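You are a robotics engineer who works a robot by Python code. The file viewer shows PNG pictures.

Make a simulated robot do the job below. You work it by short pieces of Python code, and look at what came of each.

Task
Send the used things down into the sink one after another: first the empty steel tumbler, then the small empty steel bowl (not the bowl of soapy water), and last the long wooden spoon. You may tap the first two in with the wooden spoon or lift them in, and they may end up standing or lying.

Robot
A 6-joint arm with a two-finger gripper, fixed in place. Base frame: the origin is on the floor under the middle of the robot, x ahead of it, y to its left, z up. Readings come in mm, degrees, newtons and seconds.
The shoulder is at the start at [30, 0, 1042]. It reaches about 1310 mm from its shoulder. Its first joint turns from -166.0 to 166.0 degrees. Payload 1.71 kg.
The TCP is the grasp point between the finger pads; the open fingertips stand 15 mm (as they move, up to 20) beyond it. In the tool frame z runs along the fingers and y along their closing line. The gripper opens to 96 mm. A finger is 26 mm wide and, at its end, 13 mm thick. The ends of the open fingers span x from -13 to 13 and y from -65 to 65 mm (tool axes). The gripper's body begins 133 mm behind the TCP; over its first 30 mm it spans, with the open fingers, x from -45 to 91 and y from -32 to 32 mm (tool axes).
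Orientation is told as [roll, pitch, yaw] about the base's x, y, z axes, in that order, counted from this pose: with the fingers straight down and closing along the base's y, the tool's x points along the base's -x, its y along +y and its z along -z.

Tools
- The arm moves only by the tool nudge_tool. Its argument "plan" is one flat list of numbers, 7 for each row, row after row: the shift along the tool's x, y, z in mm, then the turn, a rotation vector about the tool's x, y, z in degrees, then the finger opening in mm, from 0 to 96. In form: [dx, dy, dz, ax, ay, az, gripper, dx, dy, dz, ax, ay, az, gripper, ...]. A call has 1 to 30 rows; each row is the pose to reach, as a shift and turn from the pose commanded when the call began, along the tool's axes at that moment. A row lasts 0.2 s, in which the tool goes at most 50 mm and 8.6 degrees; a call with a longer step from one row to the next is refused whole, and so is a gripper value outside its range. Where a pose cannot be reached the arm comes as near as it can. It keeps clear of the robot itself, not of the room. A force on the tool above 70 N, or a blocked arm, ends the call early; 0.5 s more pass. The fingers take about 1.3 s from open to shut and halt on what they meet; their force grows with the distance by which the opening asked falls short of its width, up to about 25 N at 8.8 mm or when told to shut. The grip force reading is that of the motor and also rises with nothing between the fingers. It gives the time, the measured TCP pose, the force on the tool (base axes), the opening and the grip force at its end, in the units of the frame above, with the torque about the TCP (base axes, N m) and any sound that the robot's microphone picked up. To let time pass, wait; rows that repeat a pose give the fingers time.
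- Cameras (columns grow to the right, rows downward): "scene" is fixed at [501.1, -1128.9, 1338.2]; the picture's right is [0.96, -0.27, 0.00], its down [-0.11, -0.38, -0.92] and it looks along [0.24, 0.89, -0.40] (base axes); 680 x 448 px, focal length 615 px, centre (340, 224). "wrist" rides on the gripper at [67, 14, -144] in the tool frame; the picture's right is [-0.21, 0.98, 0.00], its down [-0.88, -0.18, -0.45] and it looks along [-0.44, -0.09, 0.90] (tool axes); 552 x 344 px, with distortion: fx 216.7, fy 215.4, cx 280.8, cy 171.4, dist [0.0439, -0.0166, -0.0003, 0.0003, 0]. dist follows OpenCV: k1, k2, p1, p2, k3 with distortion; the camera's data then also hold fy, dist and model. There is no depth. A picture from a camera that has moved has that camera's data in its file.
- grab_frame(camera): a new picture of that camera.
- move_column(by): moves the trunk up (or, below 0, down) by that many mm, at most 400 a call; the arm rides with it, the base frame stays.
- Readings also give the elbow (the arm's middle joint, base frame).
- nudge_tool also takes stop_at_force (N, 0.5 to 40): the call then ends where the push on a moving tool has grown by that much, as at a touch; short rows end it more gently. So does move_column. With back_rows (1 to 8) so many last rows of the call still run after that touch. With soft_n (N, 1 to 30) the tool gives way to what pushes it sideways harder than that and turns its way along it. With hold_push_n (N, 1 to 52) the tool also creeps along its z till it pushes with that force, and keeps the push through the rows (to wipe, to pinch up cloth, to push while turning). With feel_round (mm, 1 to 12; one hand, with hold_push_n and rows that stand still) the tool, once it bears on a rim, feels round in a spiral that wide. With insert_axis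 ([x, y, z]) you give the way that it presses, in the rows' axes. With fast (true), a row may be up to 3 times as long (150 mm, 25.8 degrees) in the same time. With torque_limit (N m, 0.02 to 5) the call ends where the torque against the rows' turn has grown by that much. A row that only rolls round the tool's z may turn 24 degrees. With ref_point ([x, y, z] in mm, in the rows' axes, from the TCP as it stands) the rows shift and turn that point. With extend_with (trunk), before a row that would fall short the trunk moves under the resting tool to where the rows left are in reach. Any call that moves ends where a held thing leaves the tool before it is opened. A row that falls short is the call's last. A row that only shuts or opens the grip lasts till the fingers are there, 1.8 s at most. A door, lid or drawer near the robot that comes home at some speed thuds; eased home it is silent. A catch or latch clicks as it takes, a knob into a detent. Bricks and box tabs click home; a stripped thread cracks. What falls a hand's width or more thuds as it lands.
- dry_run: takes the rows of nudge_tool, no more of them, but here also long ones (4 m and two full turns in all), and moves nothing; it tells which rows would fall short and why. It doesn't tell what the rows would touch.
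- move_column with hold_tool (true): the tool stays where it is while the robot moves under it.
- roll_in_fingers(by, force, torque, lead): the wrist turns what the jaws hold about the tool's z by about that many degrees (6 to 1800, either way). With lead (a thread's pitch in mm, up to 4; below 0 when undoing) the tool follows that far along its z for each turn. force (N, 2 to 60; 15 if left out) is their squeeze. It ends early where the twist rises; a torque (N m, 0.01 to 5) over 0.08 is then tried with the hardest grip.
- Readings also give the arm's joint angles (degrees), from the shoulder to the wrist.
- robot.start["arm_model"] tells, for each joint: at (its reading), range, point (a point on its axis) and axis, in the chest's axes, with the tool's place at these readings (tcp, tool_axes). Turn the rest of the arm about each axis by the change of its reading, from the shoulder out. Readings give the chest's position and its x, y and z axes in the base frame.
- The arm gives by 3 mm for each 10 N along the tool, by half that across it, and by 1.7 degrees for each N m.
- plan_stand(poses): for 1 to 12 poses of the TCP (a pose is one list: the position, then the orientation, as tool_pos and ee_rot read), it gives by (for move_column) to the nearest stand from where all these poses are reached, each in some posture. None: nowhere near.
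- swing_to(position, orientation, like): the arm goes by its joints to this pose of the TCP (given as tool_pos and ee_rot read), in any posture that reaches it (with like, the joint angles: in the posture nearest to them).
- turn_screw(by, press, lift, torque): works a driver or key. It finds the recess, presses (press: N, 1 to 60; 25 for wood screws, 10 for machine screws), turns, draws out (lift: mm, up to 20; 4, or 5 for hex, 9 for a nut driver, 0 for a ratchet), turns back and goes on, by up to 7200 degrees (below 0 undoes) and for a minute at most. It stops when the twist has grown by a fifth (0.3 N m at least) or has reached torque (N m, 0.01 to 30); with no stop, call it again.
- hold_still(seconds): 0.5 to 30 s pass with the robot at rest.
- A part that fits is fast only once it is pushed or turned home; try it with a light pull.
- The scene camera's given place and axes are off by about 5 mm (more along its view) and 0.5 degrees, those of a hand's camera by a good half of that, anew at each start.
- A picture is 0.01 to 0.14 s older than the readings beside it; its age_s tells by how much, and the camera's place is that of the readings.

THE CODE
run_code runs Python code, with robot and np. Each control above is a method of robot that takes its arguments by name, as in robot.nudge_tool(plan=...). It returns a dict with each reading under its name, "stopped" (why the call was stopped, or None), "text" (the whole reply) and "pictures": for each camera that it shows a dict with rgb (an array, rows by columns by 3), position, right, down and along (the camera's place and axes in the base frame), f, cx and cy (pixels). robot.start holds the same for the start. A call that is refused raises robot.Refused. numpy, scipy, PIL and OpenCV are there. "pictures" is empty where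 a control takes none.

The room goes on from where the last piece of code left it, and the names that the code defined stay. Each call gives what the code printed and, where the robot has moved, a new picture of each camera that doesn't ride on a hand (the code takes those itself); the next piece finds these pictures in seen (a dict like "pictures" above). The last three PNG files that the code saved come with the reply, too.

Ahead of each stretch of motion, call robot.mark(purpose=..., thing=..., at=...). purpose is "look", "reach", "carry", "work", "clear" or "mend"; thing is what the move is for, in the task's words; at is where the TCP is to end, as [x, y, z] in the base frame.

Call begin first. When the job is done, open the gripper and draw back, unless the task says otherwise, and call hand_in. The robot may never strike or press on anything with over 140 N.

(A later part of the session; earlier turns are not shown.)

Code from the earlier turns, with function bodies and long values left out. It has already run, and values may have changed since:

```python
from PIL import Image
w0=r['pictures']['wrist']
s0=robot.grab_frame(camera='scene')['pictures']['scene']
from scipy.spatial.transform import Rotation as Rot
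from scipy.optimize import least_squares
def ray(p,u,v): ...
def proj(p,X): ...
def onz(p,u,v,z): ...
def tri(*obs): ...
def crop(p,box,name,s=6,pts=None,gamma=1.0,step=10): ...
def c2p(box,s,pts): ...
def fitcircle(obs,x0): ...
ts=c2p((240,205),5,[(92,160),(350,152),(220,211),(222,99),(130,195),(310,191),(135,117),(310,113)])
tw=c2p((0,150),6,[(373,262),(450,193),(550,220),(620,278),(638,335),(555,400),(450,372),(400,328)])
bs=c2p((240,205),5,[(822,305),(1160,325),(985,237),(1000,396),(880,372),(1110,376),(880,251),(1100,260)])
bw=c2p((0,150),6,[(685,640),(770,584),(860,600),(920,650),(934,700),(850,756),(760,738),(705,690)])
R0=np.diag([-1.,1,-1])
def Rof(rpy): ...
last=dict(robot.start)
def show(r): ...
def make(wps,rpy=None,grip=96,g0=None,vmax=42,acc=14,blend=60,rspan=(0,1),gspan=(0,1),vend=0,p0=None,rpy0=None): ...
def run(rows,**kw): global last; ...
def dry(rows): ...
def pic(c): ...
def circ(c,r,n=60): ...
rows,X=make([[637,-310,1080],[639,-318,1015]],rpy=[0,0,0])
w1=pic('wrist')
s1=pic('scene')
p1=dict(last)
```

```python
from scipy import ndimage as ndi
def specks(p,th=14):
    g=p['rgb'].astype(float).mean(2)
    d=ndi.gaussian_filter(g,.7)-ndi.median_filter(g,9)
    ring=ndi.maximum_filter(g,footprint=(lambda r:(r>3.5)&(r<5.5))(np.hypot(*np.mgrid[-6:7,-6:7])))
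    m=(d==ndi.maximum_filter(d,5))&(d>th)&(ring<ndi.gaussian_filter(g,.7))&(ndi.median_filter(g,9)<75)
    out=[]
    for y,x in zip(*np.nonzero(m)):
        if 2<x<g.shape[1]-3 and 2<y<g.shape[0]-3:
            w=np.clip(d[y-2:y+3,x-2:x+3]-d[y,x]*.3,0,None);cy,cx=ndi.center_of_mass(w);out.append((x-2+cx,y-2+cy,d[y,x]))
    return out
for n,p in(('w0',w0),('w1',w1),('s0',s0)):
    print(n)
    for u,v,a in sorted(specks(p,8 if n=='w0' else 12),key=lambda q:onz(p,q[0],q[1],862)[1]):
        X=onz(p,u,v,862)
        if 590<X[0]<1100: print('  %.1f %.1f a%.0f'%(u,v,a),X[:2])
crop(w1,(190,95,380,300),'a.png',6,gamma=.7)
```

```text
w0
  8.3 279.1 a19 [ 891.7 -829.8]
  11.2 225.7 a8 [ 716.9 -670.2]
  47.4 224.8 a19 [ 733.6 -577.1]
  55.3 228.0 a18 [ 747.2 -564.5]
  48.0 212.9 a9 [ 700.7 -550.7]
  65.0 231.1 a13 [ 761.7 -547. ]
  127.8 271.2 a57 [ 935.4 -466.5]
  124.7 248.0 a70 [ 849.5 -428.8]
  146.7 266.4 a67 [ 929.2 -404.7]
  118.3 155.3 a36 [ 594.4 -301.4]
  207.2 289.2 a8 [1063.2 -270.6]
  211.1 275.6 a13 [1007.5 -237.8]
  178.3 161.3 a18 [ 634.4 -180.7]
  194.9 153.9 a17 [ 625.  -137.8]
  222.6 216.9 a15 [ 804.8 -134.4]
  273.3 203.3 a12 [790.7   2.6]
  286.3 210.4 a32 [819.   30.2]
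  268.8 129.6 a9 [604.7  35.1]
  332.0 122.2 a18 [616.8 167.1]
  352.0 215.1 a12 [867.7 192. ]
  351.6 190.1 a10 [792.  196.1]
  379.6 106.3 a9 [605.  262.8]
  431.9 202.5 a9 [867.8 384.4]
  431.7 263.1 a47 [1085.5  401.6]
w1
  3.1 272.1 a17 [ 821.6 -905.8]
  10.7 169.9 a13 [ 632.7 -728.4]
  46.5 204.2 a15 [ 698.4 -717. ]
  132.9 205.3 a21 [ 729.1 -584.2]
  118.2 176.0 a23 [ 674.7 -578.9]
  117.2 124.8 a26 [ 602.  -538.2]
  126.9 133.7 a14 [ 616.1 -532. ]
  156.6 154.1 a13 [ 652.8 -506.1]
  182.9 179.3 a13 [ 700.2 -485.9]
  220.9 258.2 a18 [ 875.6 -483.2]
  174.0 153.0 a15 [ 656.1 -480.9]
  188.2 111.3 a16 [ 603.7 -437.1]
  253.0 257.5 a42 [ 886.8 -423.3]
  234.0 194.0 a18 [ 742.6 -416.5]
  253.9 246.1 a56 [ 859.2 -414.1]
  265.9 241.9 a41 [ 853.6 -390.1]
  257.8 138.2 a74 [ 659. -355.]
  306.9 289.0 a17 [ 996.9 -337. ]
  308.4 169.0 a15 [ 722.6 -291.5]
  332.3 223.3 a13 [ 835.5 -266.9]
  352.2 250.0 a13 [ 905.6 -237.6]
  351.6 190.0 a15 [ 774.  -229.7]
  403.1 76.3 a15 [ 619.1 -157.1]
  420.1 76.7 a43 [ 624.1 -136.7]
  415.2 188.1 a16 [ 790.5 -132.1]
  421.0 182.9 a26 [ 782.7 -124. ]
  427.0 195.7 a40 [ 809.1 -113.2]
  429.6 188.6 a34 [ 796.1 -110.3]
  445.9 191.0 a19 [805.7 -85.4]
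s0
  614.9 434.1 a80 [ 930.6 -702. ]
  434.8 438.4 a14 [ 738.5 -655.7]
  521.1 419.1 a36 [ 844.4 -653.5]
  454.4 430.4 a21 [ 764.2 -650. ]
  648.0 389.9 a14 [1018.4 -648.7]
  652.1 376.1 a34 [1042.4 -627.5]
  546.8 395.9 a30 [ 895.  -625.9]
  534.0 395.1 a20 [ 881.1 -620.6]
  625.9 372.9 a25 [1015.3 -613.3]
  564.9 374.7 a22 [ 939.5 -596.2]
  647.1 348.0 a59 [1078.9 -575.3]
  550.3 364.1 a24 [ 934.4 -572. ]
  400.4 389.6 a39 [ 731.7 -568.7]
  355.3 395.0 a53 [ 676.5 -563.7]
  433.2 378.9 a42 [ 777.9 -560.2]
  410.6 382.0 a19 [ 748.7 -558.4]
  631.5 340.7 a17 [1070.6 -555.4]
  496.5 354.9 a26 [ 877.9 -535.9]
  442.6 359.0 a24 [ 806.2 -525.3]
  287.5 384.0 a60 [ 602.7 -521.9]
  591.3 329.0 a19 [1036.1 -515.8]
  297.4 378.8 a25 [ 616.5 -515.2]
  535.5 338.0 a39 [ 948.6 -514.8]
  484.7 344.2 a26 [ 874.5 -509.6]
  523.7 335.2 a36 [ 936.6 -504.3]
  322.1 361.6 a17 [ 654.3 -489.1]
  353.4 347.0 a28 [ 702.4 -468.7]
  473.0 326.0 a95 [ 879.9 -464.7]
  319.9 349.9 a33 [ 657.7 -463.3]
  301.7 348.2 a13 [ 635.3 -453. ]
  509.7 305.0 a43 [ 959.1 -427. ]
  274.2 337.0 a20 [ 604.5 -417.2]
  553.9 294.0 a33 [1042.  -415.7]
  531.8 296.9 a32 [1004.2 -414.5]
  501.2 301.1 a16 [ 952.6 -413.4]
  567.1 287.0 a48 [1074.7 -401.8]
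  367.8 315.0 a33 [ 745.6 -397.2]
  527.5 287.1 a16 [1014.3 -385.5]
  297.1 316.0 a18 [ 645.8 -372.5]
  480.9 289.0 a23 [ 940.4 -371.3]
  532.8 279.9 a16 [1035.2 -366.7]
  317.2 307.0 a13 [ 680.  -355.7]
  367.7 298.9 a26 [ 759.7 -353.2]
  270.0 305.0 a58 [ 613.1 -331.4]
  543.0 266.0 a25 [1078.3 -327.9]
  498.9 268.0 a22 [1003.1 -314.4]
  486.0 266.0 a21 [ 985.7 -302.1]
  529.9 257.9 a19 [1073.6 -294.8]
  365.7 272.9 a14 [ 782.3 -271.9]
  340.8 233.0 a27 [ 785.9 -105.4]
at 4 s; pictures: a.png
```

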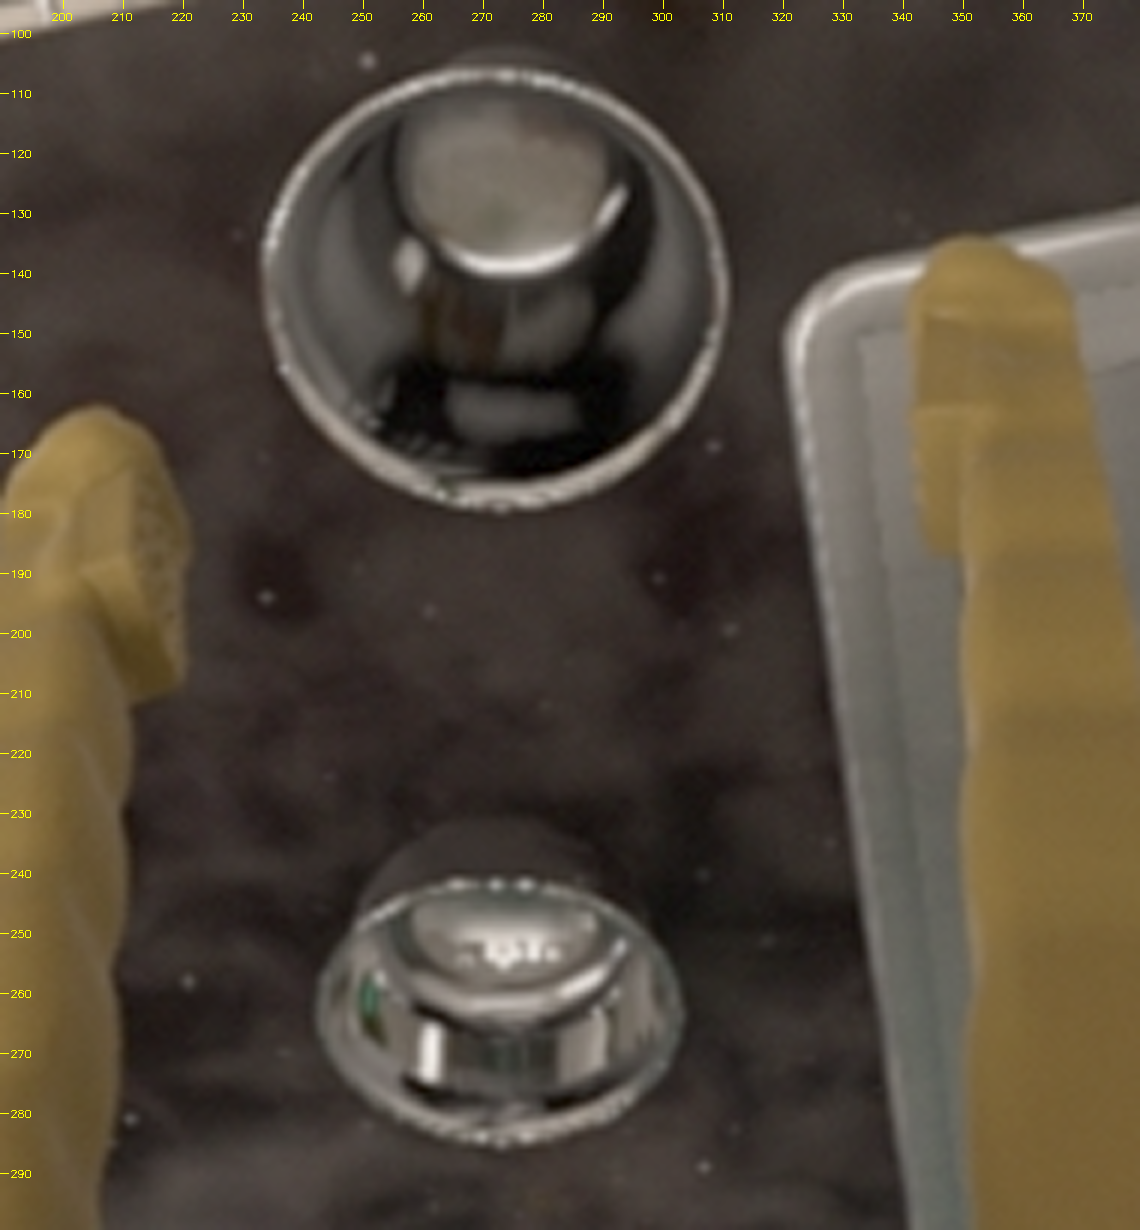

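```python
def adj(p,q):
    A=np.stack([p['right'],p['down'],p['along']],1)
    B=A@Rot.from_rotvec(q[3:],degrees=True).as_matrix()
    o=dict(p);o['position']=p['position']+A@q[:3];o['right'],o['down'],o['along']=B.T;return o
cams={'s0':s0,'w0':w0,'w1':w1}
plane=[ {'w1':(132.9,205.3),'s0':(400.4,389.6)},{'w1':(118.2,176.0),'s0':(355.3,395.0)},{'w1':(117.2,124.8),'s0':(287.5,384.0)},
{'w1':(126.9,133.7),'s0':(297.4,378.8)},{'w1':(156.6,154.1),'s0':(322.1,361.6)},{'w1':(182.9,179.3),'s0':(353.4,347.0)},
{'w1':(220.9,258.2),'s0':(473,326)},{'w1':(174,153),'s0':(319.9,349.9)},{'w1':(188.2,111.3),'s0':(274.2,337)},
{'w1':(234,194),'s0':(367.8,315)},{'w1':(306.9,289),'s0':(498.9,268)},{'w1':(250.8,104.6),'s0':(270,305),'w0':(102,167)},
{'w1':(420.1,76.7),'w0':(194.9,153.9)},{'w1':(383.3,92.3),'w0':(178.0,161.3)},{'w1':(299.3,191),'s0':(367.7,298.9)}]
free=[{'w0':(283,210),'w1':(430,192.8)},{'s0':(384,410.5),'w0':(19,218),'w1':(95.5,193.5)},{'s0':(531,361),'w0':(83,272)}]
tw1=c2p((190,95),6,[(262,270),(300,165),(390,90),(495,66),(610,92),(695,175),(729,290),(690,410),(600,487),(497,512),(390,485),(300,400)])
bw1=c2p((190,95),6,[(317,1010),(360,925),(495,878),(620,915),(684,1015),(640,1095),(505,1147),(370,1103)])
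circs=[{'s0':ts,'w0':tw,'w1':tw1},{'s0':bs,'w0':bw,'w1':bw1}]
def BA(x0):
    def res(x,v=False):
        C={k:adj(p,x[:6] if k[0]=='s' else x[6:12]) for k,p in cams.items()}
        out=list(x[:6]/[5,5,8,.5,.5,.5]*.5)+list(x[6:12]/[2,2,3,.3,.3,.3]*.5)
        for f in plane:
            X,_=tri(*[(C[k],*uv) for k,uv in f.items()]);zz=X[2]
            X=np.mean([onz(C[k],*uv,x[12]) for k,uv in f.items() if k[0]=='w' and k!='w0'],0)
            e=np.concatenate([proj(C[k],X)[0]-uv for k,uv in f.items()]);out+=list(e)
            if v: print(X,round(zz,1),e)
        for f in free:
            X,_=tri(*[(C[k],*uv) for k,uv in f.items()])
            e=np.concatenate([proj(C[k],X)[0]-uv for k,uv in f.items()]);out+=list(e*.5)
            if v: print('free',X,e)
        for i,f in enumerate(circs):
            q=x[13+4*i:17+4*i]
            for k,pts in f.items():
                for uv in pts:
                    X=onz(C[k],*uv,q[2]);d=X[:2]-q[:2];d/=np.linalg.norm(d)
                    Y=np.r_[q[:2]+d*q[3],q[2]];a,b=proj(C[k],[Y,Y+[-d[1],d[0],0]]);t=(b-a)/np.linalg.norm(b-a)
                    out.append(t[0]*(uv[1]-a[1])-t[1]*(uv[0]-a[0]))
        return np.array(out)
    r=least_squares(res,x0,loss='soft_l1',f_scale=.7);res(r.x,True)
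    sd=np.sqrt(np.diag(np.linalg.inv(r.jac.T@r.jac)))*.5
    with np.printoptions(precision=2): print(r.x,sd,np.sqrt(np.mean(r.fun**2)))
    return r.x
xb=BA(np.r_[np.zeros(12),865,639,-325,962,37,860,-378,908,51])
S=lambda p:adj(p,xb[:6]);W=lambda p:adj(p,xb[6:12])
T=np.array(p1['tool_pos'])
print(proj(S(s1),[T+[0,-55,-15],T+[0,55,-15]]))
```

```text
[ 727.  -583.2  863.6] 863.5 [-0.  -0.  -0.1 -0.1]
[ 672.7 -578.   863.6] 863.4 [-0.  -0.  -0.2 -0.2]
[ 600.3 -537.9  863.6] 863.7 [-0.  -0.   0.   0.1]
[ 614.3 -531.5  863.6] 863.8 [-0.  -0.   0.5  0.2]
[ 650.9 -505.5  863.6] 863.6 [-0.  -0.  -0.1  0. ]
[ 698.1 -485.1  863.6] 863.4 [-0.  -0.  -0.2 -0.2]
[ 872.4 -482.   863.6] 863.8 [-0.  -0.   0.1  0.1]
[ 654.3 -480.3  863.6] 863.6 [-0. -0.  0.  0.]
[ 602.  -436.6  863.6] 864.4 [-0.  -0.   0.2  0.6]
[ 740.2 -415.8  863.6] 863.6 [-0.  -0.  -0.1  0. ]
[ 992.  -336.3  863.6] 864.0 [-0.  -0.   0.1  0.3]
[ 610.2 -352.1  863.6] 863.4 [-0.  -0.   0.1  0.2 -0.6  0. ]
[ 622.1 -136.8  863.6] 864.0 [ 0.  -0.   0.1 -0.1]
[ 631.1 -180.8  863.6] 863.5 [ 0.  -0.  -0.2 -0.2]
[ 756.2 -311.5  863.6] 827.5 [ -0.   -0.  -10.5 -19.2]
free [931.3  -0.6 695.5] [-0.1 -0.5  0.2  0.7]
free [ 693.  -620.8  870.5] [-0.4  0.3 -0.5 -0.2  0.8  0.8]
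free [ 901.2 -581.6  869.4] [-0.1  0.2  0.   0.1]
[   1.43    5.11   -1.52   -0.23   -0.05   -0.04    0.37    0.07   -1.42
    0.24   -0.08   -0.07  863.62  639.39 -325.85  961.96   37.77  861.76
 -377.76  905.35   50.67] [2.93 3.59 3.19 0.17 0.18 0.12 1.97 1.9  2.98 0.12 0.09 0.08 2.95 2.24
 2.01 2.93 0.19 2.52 2.11 2.97 0.3 ] 1.8695767423909437
[[289.1 222.5]
 [275.2 194.8]]
at 4 s; pictures: none, as the robot has not moved
```

```python
plane.pop()
robot.mark(purpose='reach',thing='empty steel tumbler',at=[639,-326,934])
rows,X=make([[639,-326,990],[639,-326,935]],vmax=22,acc=10,blend=15)
rows=np.r_[rows,[np.r_[rows[-1,:6],56]]]
r=run(rows)
w2=pic('wrist');s2=pic('scene')
crop(w2,(140,60,420,280),'a.png',4,gamma=.7,step=20)
crop(s2,(220,140,380,315),'b.png',5,gamma=.7)
```

```text
{'t': 6.4, 'tool_pos': [637.7, -324.6, 933.2], 'ee_rot': [0.0, 0.2, 0.0], 'contact_force': [-0.3, -0.1, 0.2], 'torque': [0.0, -0.01, 0.0], 'opening': 76.0, 'finger_force': 24.7, 'stopped': None}
   joint angles: [28.9, 26.0, 0.0, 129.8, 0.3, 89.3, -28.8]
   elbow: [222.9, -108.0, 1491.4]
   joints allow a turn about the tool's z of: [200.0, -140.0]
at 6 s; pictures: scene, a.png, b.png
```

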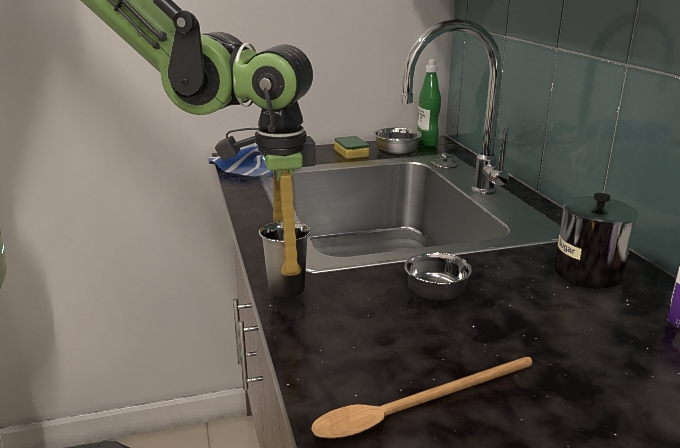

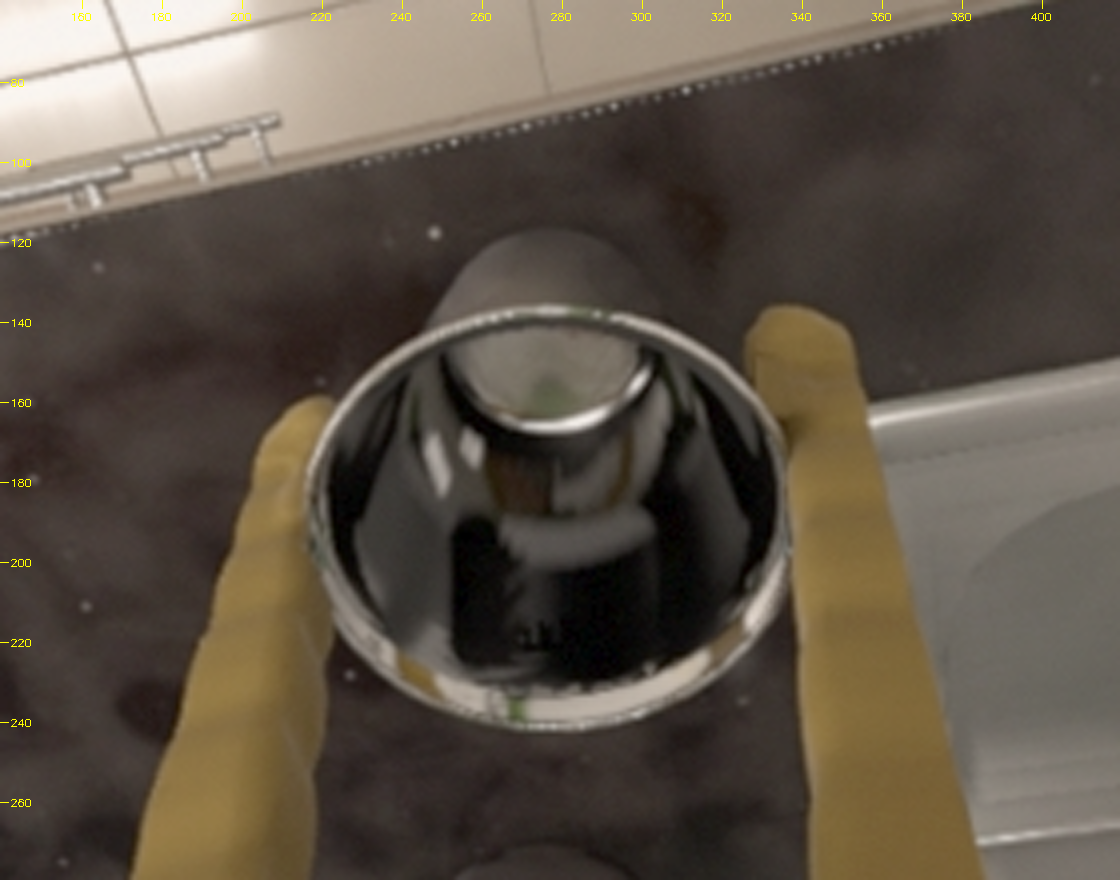

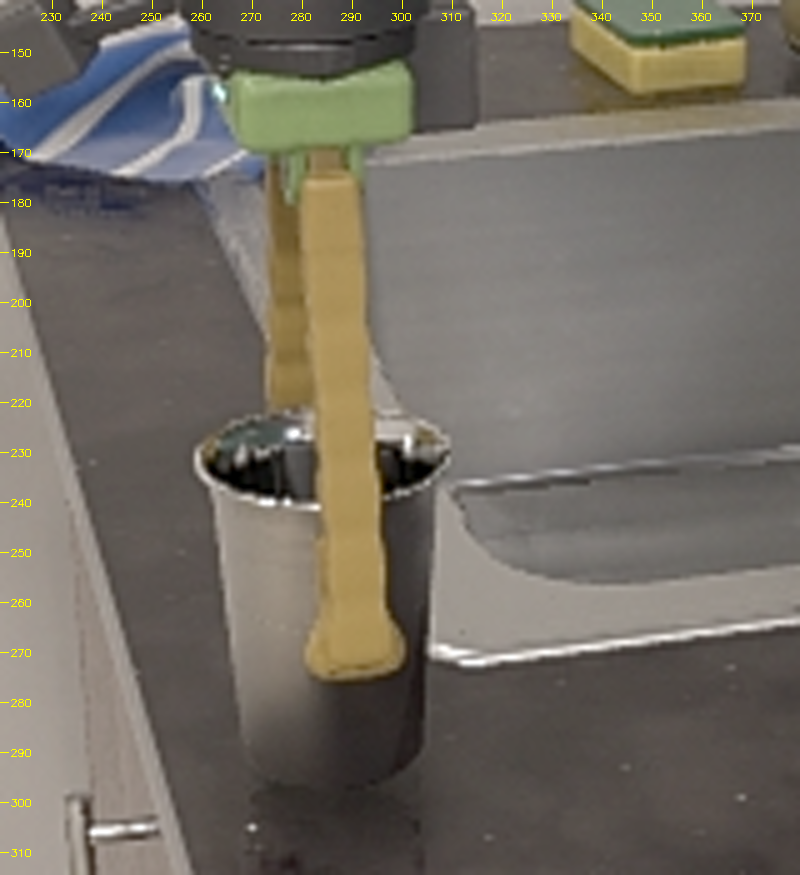

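```python
tw2=c2p((140,60),4,[(304,505),(335,405),(440,325),(560,303),(680,335),(765,410),(791,520),(760,635),(670,708),(550,733),(420,703),(330,615)])
ts2=c2p((220,140),5,[(193,460),(451,450),(300,508),(290,412),(230,493),(410,490),(235,422),(420,422)])
def fitc(obs,x0,r=None):
    def res(q):
        out=[]
        for p,pts in obs:
            for uv in pts:
                X=onz(p,*uv,q[2]);out.append(np.hypot(*(X[:2]-q[:2]))-(r or q[3]))
        return out
    s=least_squares(res,x0);return s.x,np.std(s.fun)
print(fitc([(W(w2),tw2)],[639,-326,962],37.77),fitc([(S(s2),ts2),(W(w2),tw2)],[639,-326,962,37.7]))
w2b=pic('wrist');s2b=pic('scene')
print(w2['position'],w2b['position'])
crop(w2b,(0,0,552,344),'a.png',3,gamma=.7,step=20)
a=np.concatenate([p['rgb'][210:315,245:325] for p in(s1,s2,s2b)],1)
Image.fromarray((255*(a/255.)**.6).astype(np.uint8)).resize((240*6,105*6),Image.BICUBIC).save('b.png')
```

```text
(array([ 640.9, -328.1,  968.3]), np.float64(0.5071449455631031)) (array([ 639.7, -328. ,  969.9,   36.8]), np.float64(0.9471820516465895))
[ 572.2 -311.3 1079.5] [ 572.2 -311.3 1079.5]
at 6 s; pictures: a.png, b.png
```

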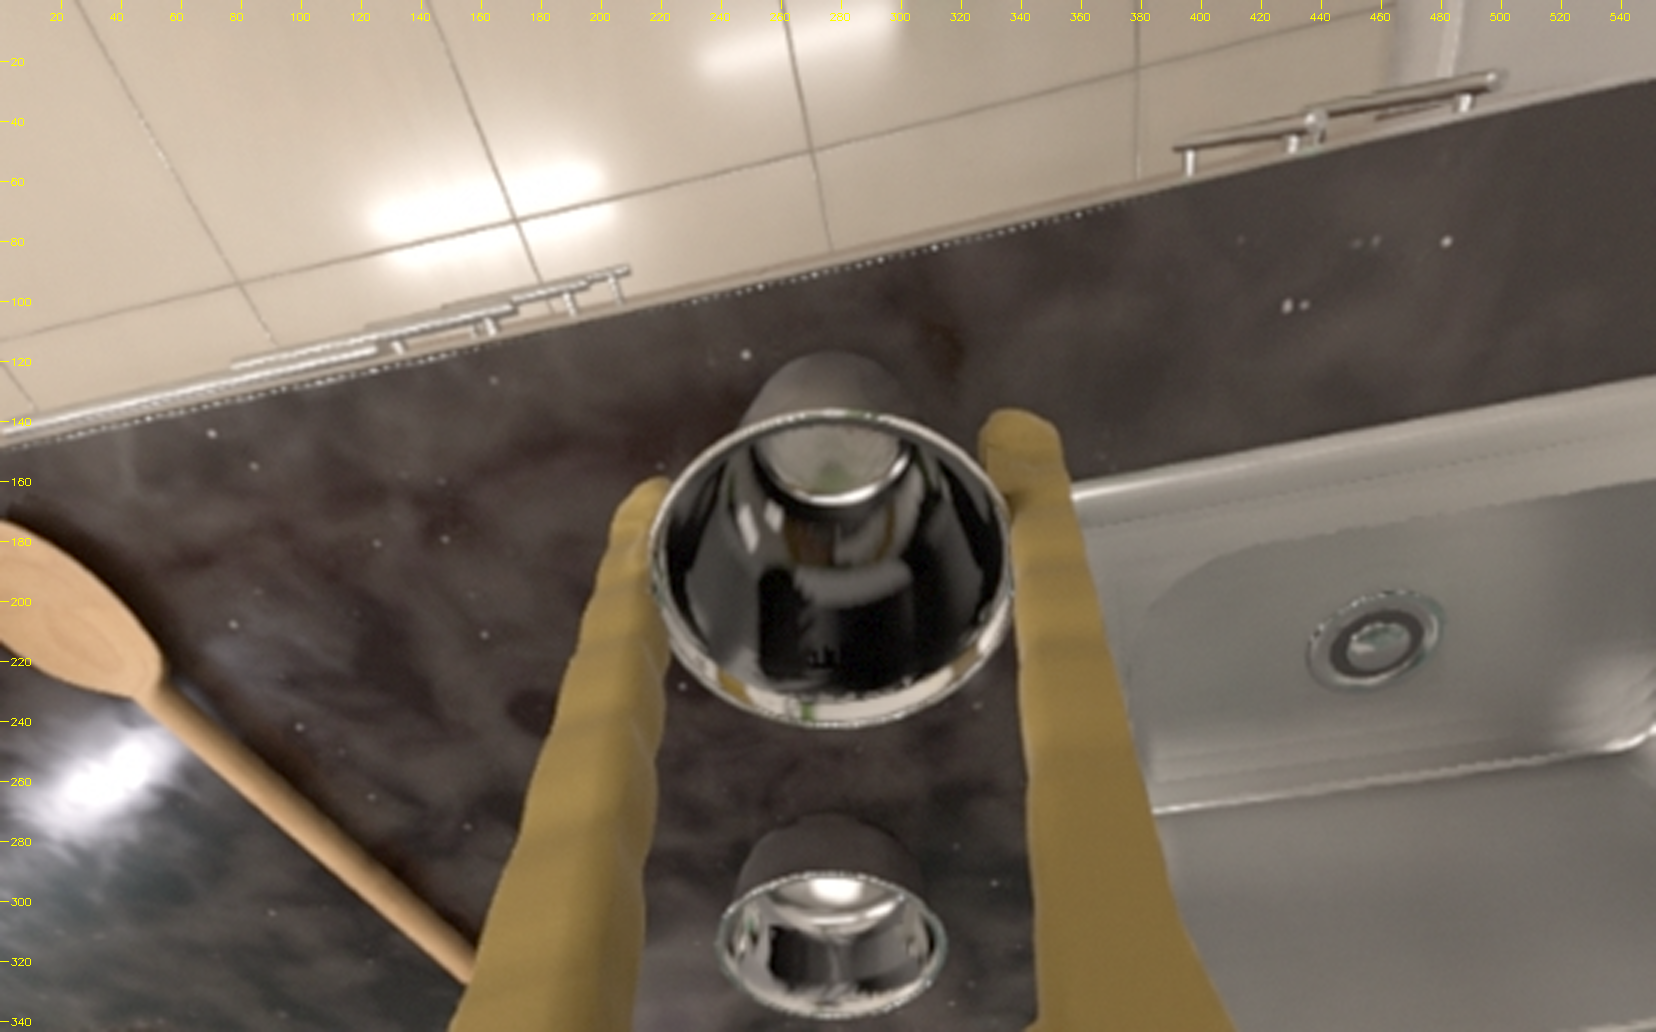

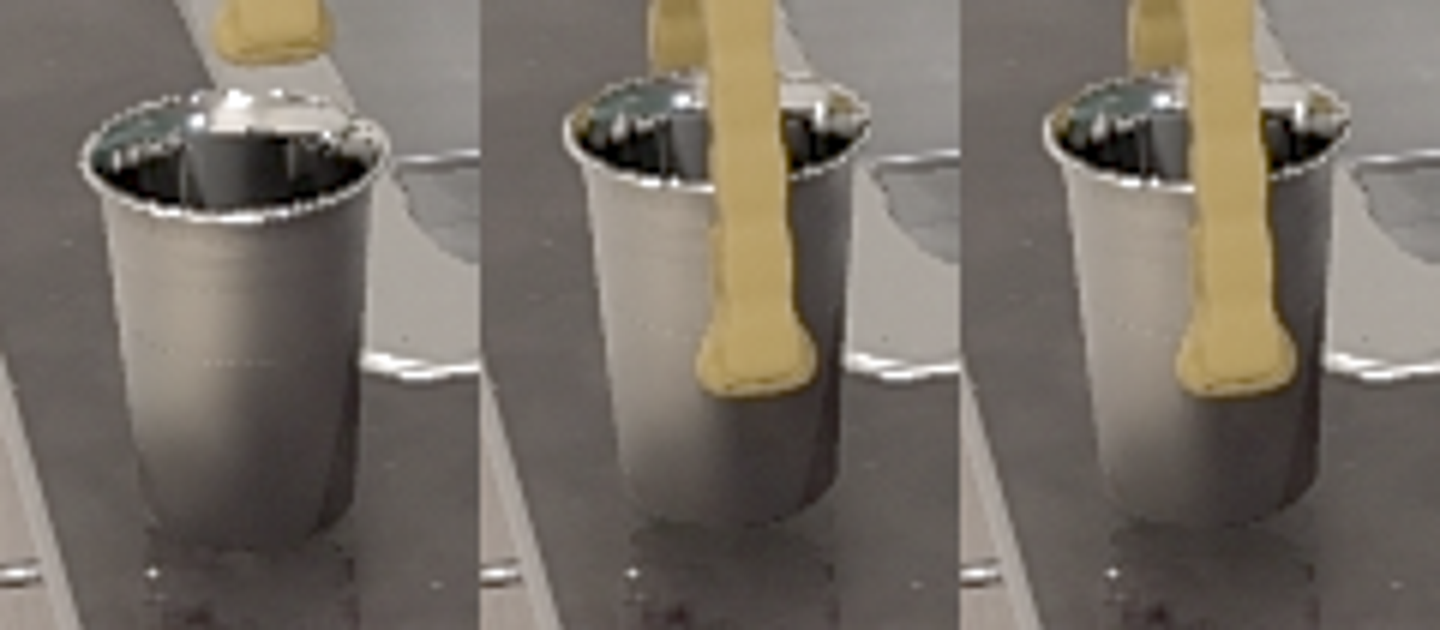

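```python
robot.mark(purpose='carry',thing='empty steel tumbler',at=[820,145,762])
rows,X=make([[645,-318,985],[820,-150,985],[820,145,900],[820,145,782]],rpy=[0,0,0],grip=56,vmax=36,acc=8,blend=[40,90,80])
print(len(rows));print(X);dry(rows)
r=run(rows)
w3=pic('wrist');s3=pic('scene')
crop(w3,(0,0,552,344),'a.png',3,gamma=.8,step=20)
```

```text
24
[[ 638.3 -324.   937.7]
 [ 640.1 -322.4  949.7]
 [ 645.9 -317.   967.8]
 [ 662.1 -301.6  983. ]
 [ 686.8 -277.8  985. ]
 [ 711.7 -254.   985. ]
 [ 736.6 -230.1  985. ]
 [ 761.3 -206.1  984.9]
 [ 783.4 -179.7  983.4]
 [ 800.8 -150.3  979.8]
 [ 812.7 -118.6  973.9]
 [ 818.9  -85.6  966.1]
 [ 820.   -52.4  956.9]
 [ 820.   -19.3  947.3]
 [ 820.    13.8  937.8]
 [ 820.    46.9  928.3]
 [ 820.    79.9  918.2]
 [ 820.   109.9  901.6]
 [ 820.   132.2  875.6]
 [ 820.   143.2  843.2]
 [ 820.   145.   816.5]
 [ 820.   145.   797.3]
 [ 820.   145.   785.8]
 [ 820.   145.   782. ]]
every row is in reach
{'t': 11.6, 'tool_pos': [821.2, 143.7, 784.3], 'ee_rot': [0.2, -0.1, 0.0], 'contact_force': [0.4, -0.7, 0.0], 'torque': [0.02, 0.04, 0.01], 'opening': 75.2, 'finger_force': 24.9, 'stopped': None}
   joint angles: [-10.5, 47.4, 0.0, 136.0, -0.1, 89.0, 10.5]
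   elbow: [389.1, 64.7, 1382.6]
   joints allow a turn about the tool's z of: [160.0, -180.0]
at 12 s; pictures: scene, a.png
```

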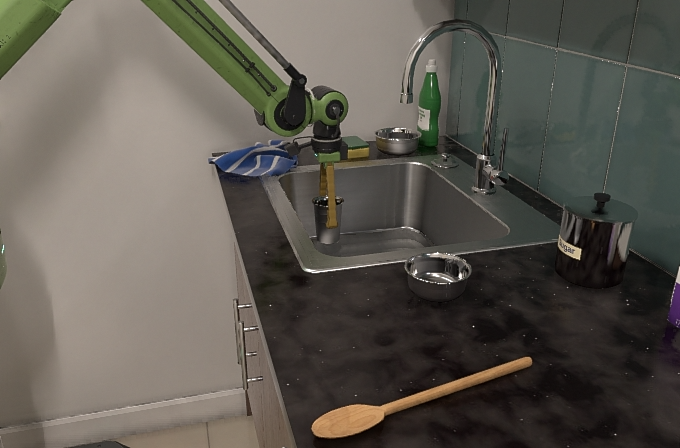

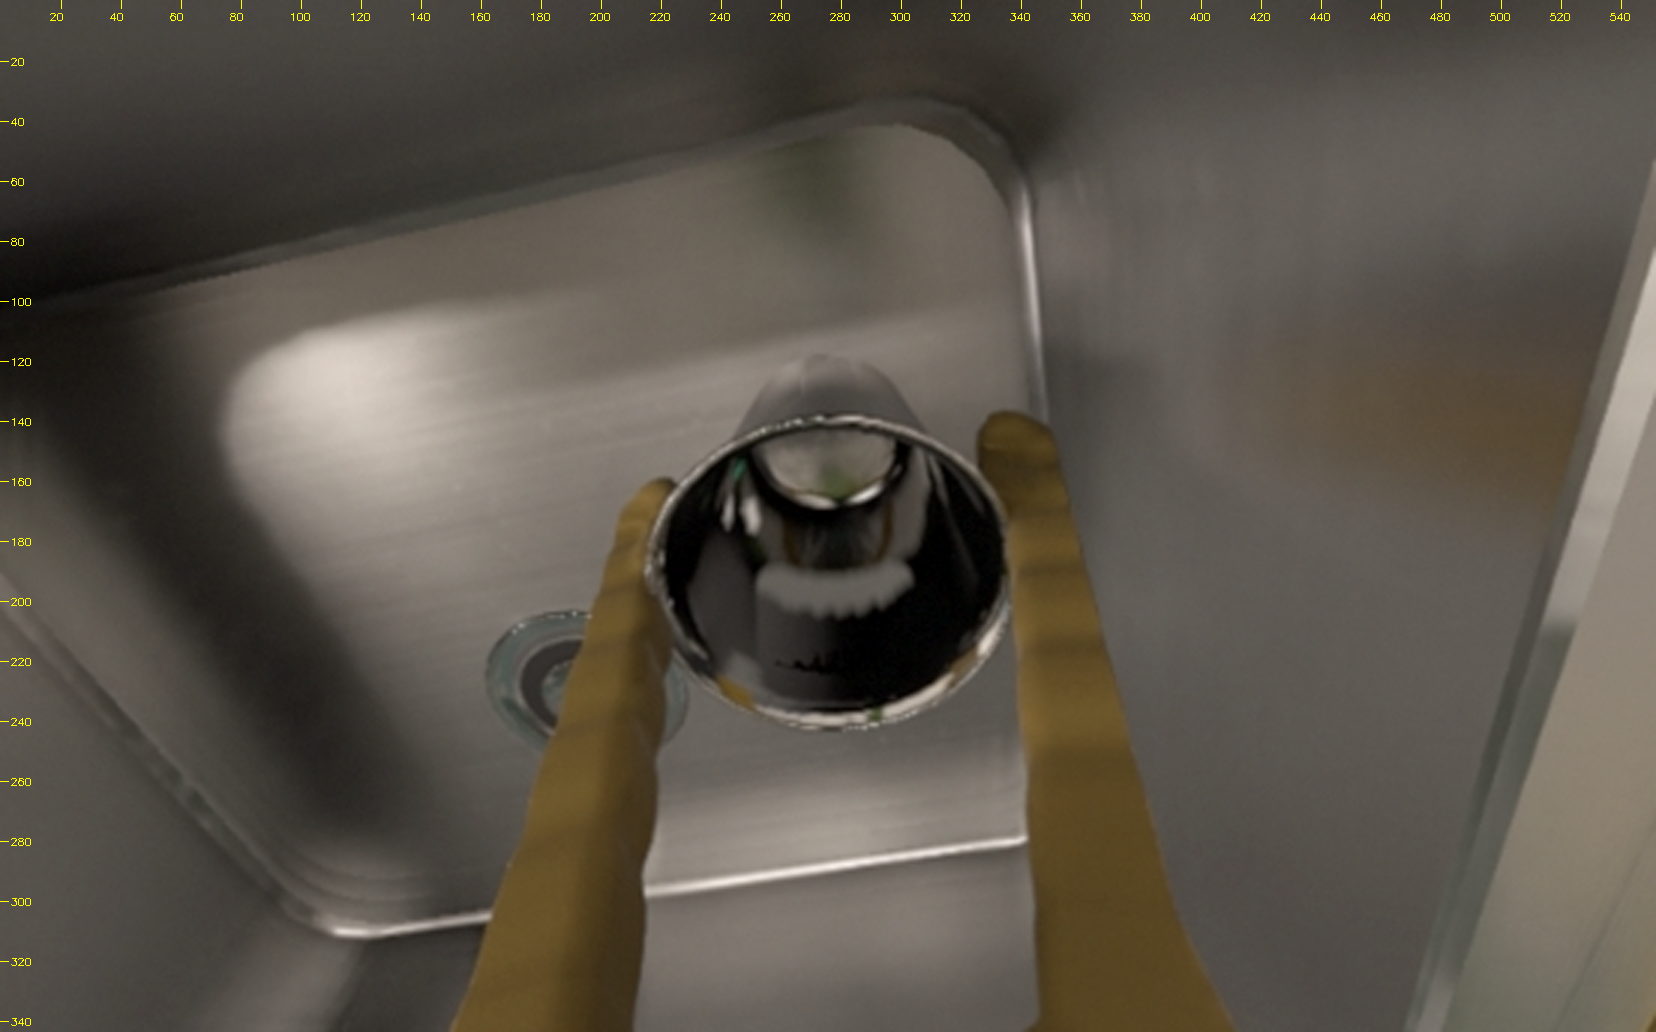

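```python
rows=np.array([[0,0,d,0,0,0,56] for d in np.r_[5,10,15,np.arange(18,37,3)]],float)
r=run(rows,stop_at_force=2.5)
w4=pic('wrist');s4=pic('scene')
crop(w4,(140,60,420,280),'a.png',4,gamma=.7,step=20)
crop(s4,(280,150,400,270),'b.png',7,gamma=.7)
```

```text
{'t': 13.9, 'tool_pos': [818.8, 143.8, 756.9], 'ee_rot': [0.2, -0.1, 0.0], 'contact_force': [-1.0, 0.7, 1.1], 'torque': [0.01, 0.01, 0.01], 'opening': 75.2, 'finger_force': 25.0, 'stopped': "stopped in row 9: the force on the tool changed by as much as was asked; the commanded pose now lies on the row's line, as far along as the tool got"}
   joint angles: [-10.5, 49.6, 0.0, 138.4, -0.1, 89.0, 10.5]
   elbow: [405.3, 70.3, 1366.6]
   joints allow a turn about the tool's z of: [160.0, -180.0]
   stopped in row 9: the force on the tool changed by as much as was asked; the commanded pose now lies on the row's line, as far along as the tool got
at 14 s; pictures: scene, a.png, b.png
```

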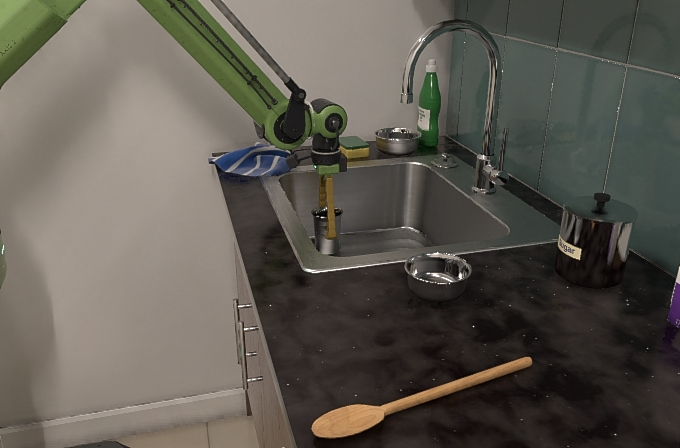

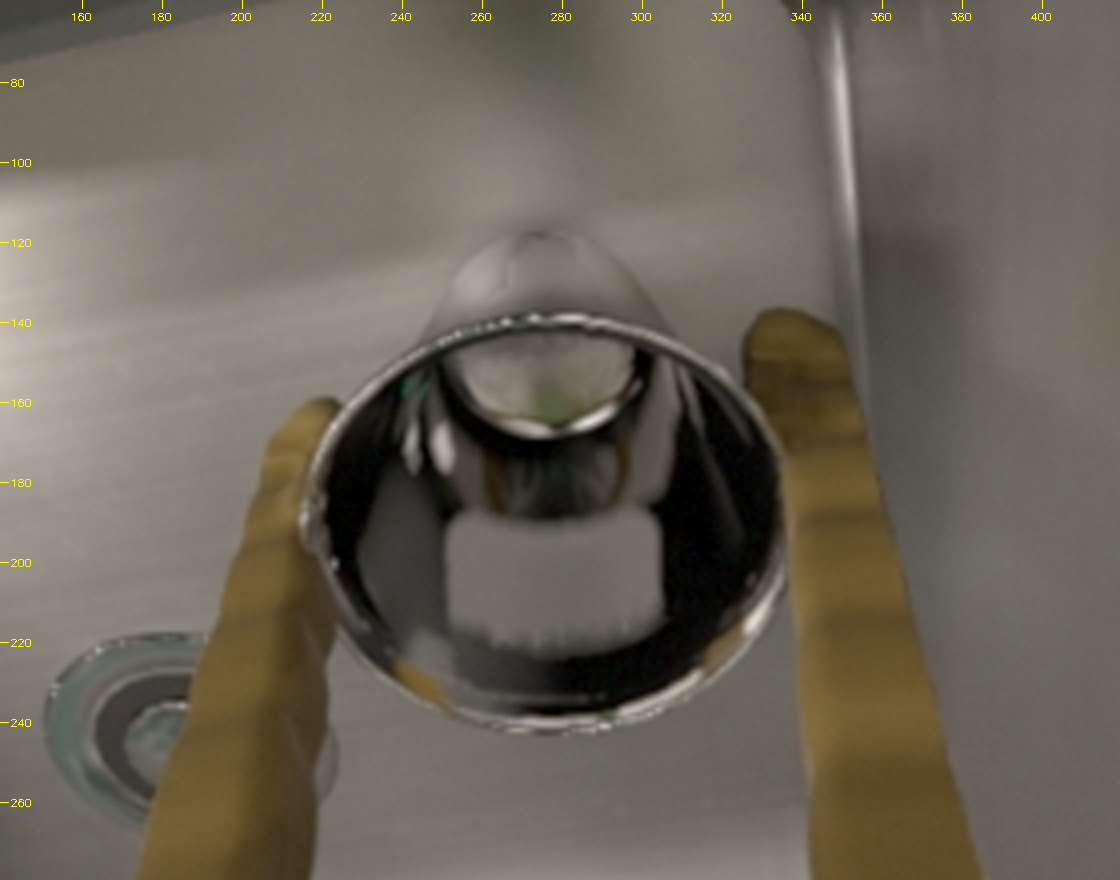

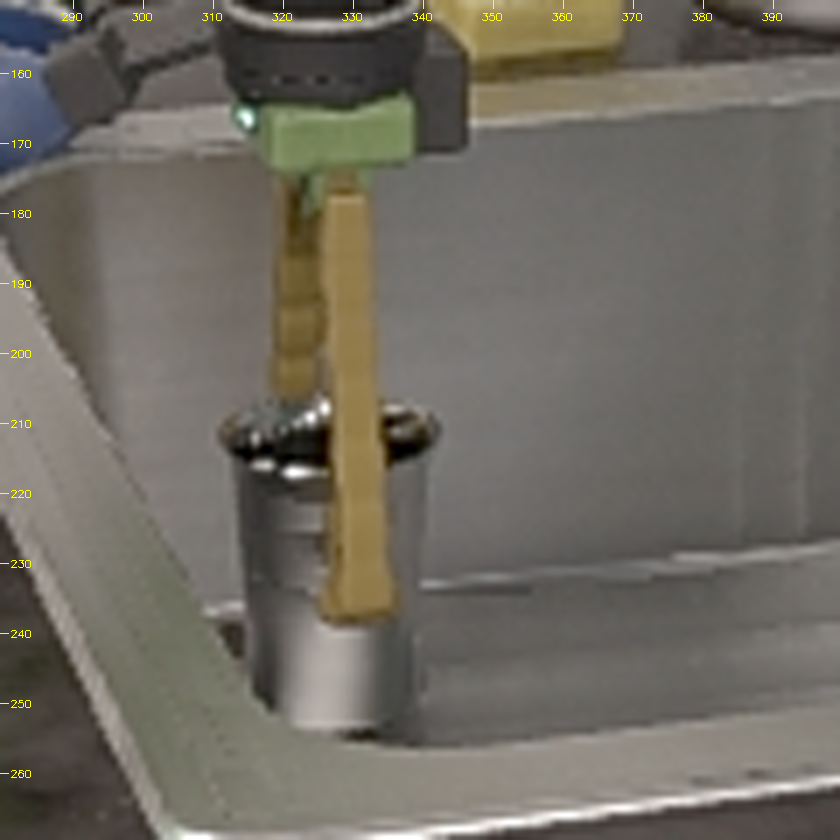

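```python
robot.mark(purpose='clear',thing='empty steel tumbler',at=[819,144,850])
rows,X=make([[819,144,850]],grip=96,vmax=32,acc=12,vend=15)
r=run(np.r_[[[0,0,0,0,0,0,96]],rows])
w5=pic('wrist')
robot.mark(purpose='reach',thing='small empty steel bowl',at=[862,-333,892])
rows,X=make([[819,125,950],[825,-120,975],[862,-325,975],[862,-333,945]],rpy=[0,0,0],grip=40,g0=96,gspan=(.2,.8),vmax=42,acc=14,blend=[70,80,25])
r=run(rows)
w6=pic('wrist');s6=pic('scene');p6=dict(last)
crop(w5,(0,0,552,344),'c.png',2,gamma=.7,step=20)
crop(W(w6),(0,0,552,344),'a.png',3,pts=circ(xb[17:20],xb[20]),gamma=.7,step=20)
crop(S(s6),(380,170,500,315),'b.png',7,gamma=.7,pts=[last['tool_pos']])
```

```text
{'t': 16.0, 'tool_pos': [819.9, 143.7, 848.9], 'ee_rot': [0.2, 0.0, 0.0], 'contact_force': [0.0, -1.2, 0.2], 'torque': [0.03, 0.0, 0.0], 'opening': 96.1, 'finger_force': 0.0, 'stopped': None}
   joint angles: [-10.5, 42.1, 0.0, 130.3, -0.1, 89.1, 10.5]
   elbow: [358.4, 61.8, 1414.8]
   joints allow a turn about the tool's z of: [160.0, -180.0]
{'t': 19.9, 'tool_pos': [860.3, -332.8, 945.2], 'ee_rot': [-0.4, -0.2, 0.1], 'contact_force': [0.5, 0.0, -0.2], 'torque': [0.0, -0.01, -0.02], 'opening': 41.0, 'finger_force': 0.1, 'stopped': None}
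   joint angles: [22.2, 45.0, 0.0, 113.5, 0.1, 88.8, -22.2]
   elbow: [358.8, -134.6, 1396.4]
   joints allow a turn about the tool's z of: [190.0, -150.0]
at 20 s; pictures: scene, c.png, a.png, b.png
```

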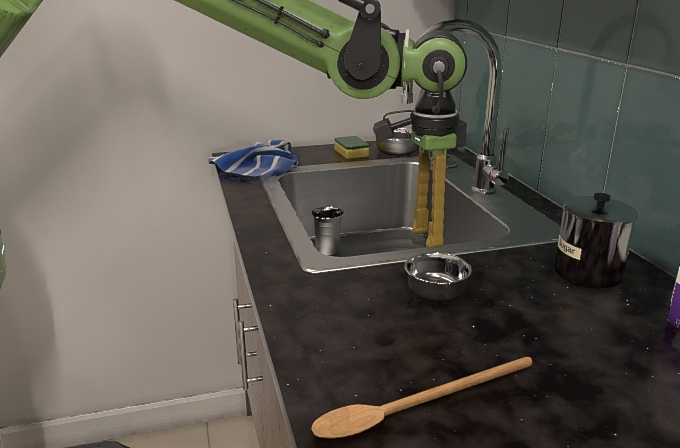

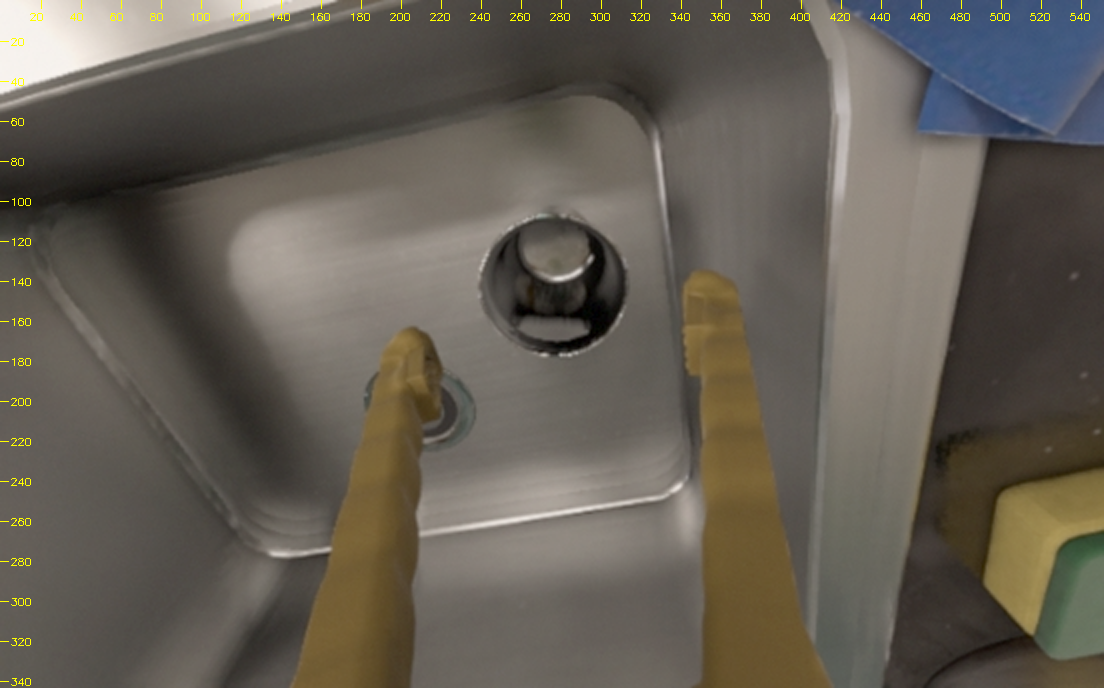

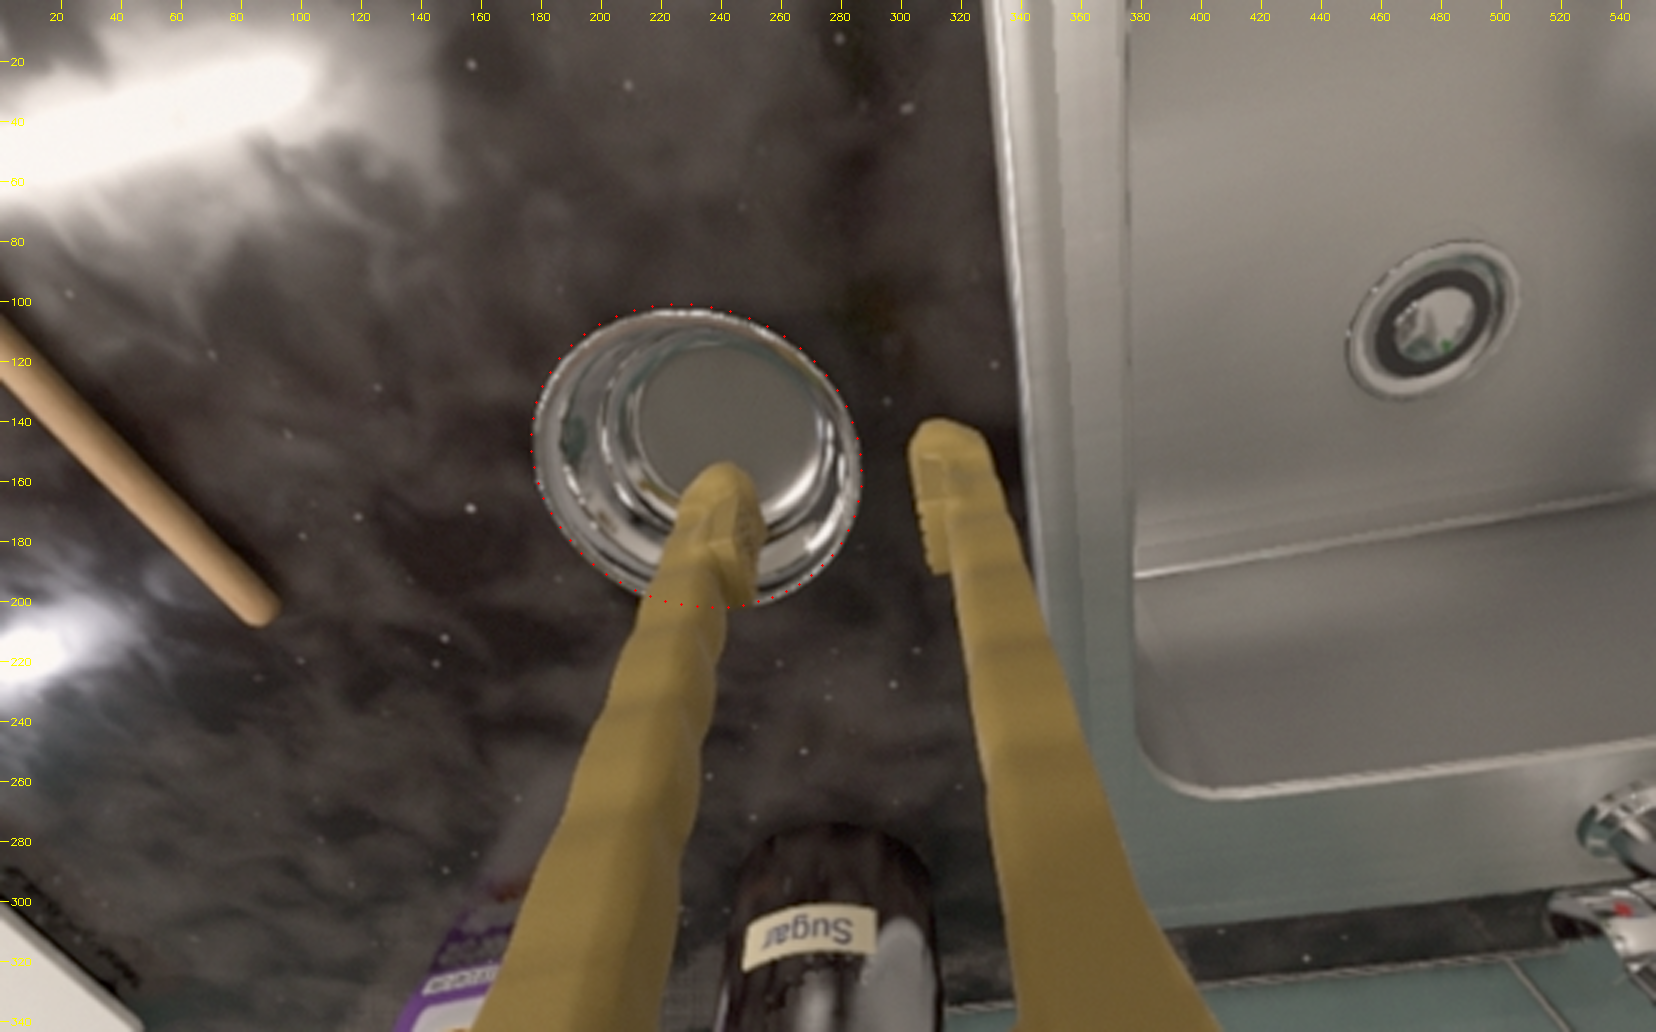

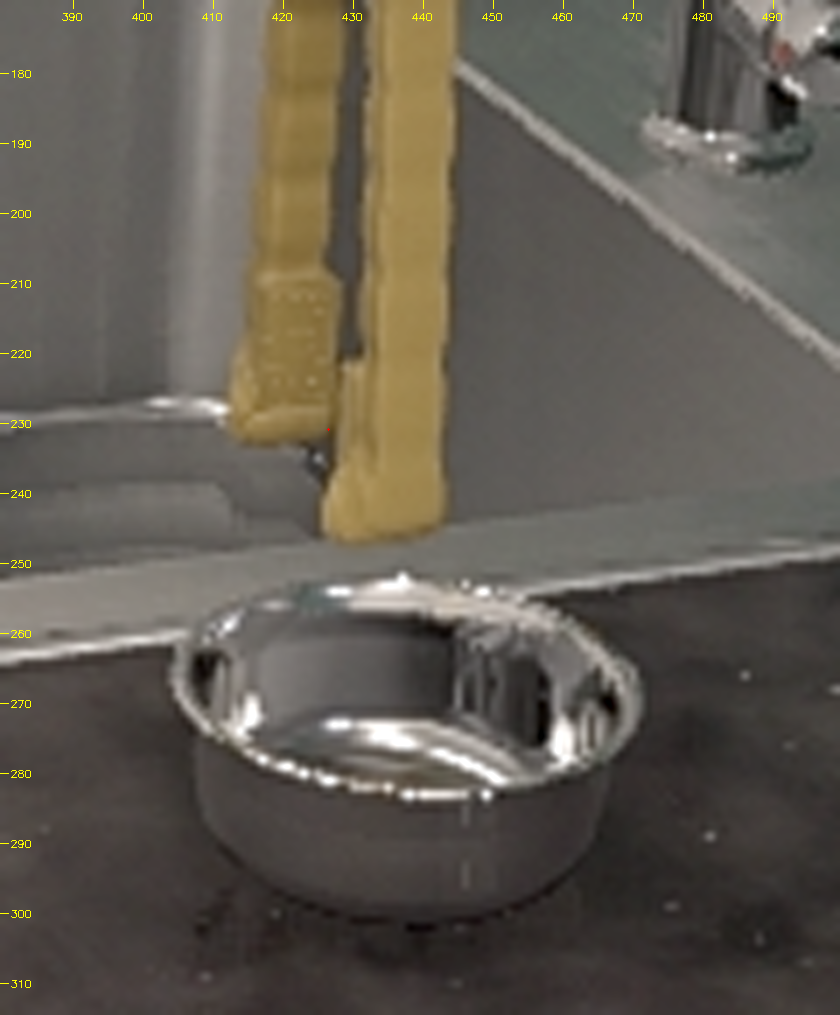

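```python
rows,X=make([[862.5,-330,915],[862.5,-333.5,893]],rpy=[-13,0,0],grip=34,vmax=16,acc=8,blend=15,rspan=(0,.8))
rows=np.r_[rows,[np.r_[rows[-1,:6],0]]]
r=run(rows)
w7=pic('wrist');s7=pic('scene')
crop(w7,(130,70,400,290),'a.png',4,gamma=.7,step=20)
crop(S(s7),(380,190,500,315),'b.png',7,gamma=.7,pts=circ(xb[17:20],xb[20]))
```

```text
{'t': 22.5, 'tool_pos': [862.8, -331.0, 894.0], 'ee_rot': [-12.8, 0.1, 0.0], 'contact_force': [0.3, 0.6, -0.4], 'torque': [0.06, 0.0, 0.0], 'opening': 4.9, 'finger_force': 23.0, 'stopped': None}
   joint angles: [18.7, 46.6, 0.0, 120.1, -11.9, 85.2, -18.2]
   elbow: [373.7, -116.8, 1383.7]
   joints allow a turn about the tool's z of: [190.0, -150.0]
at 23 s; pictures: scene, a.png, b.png
```

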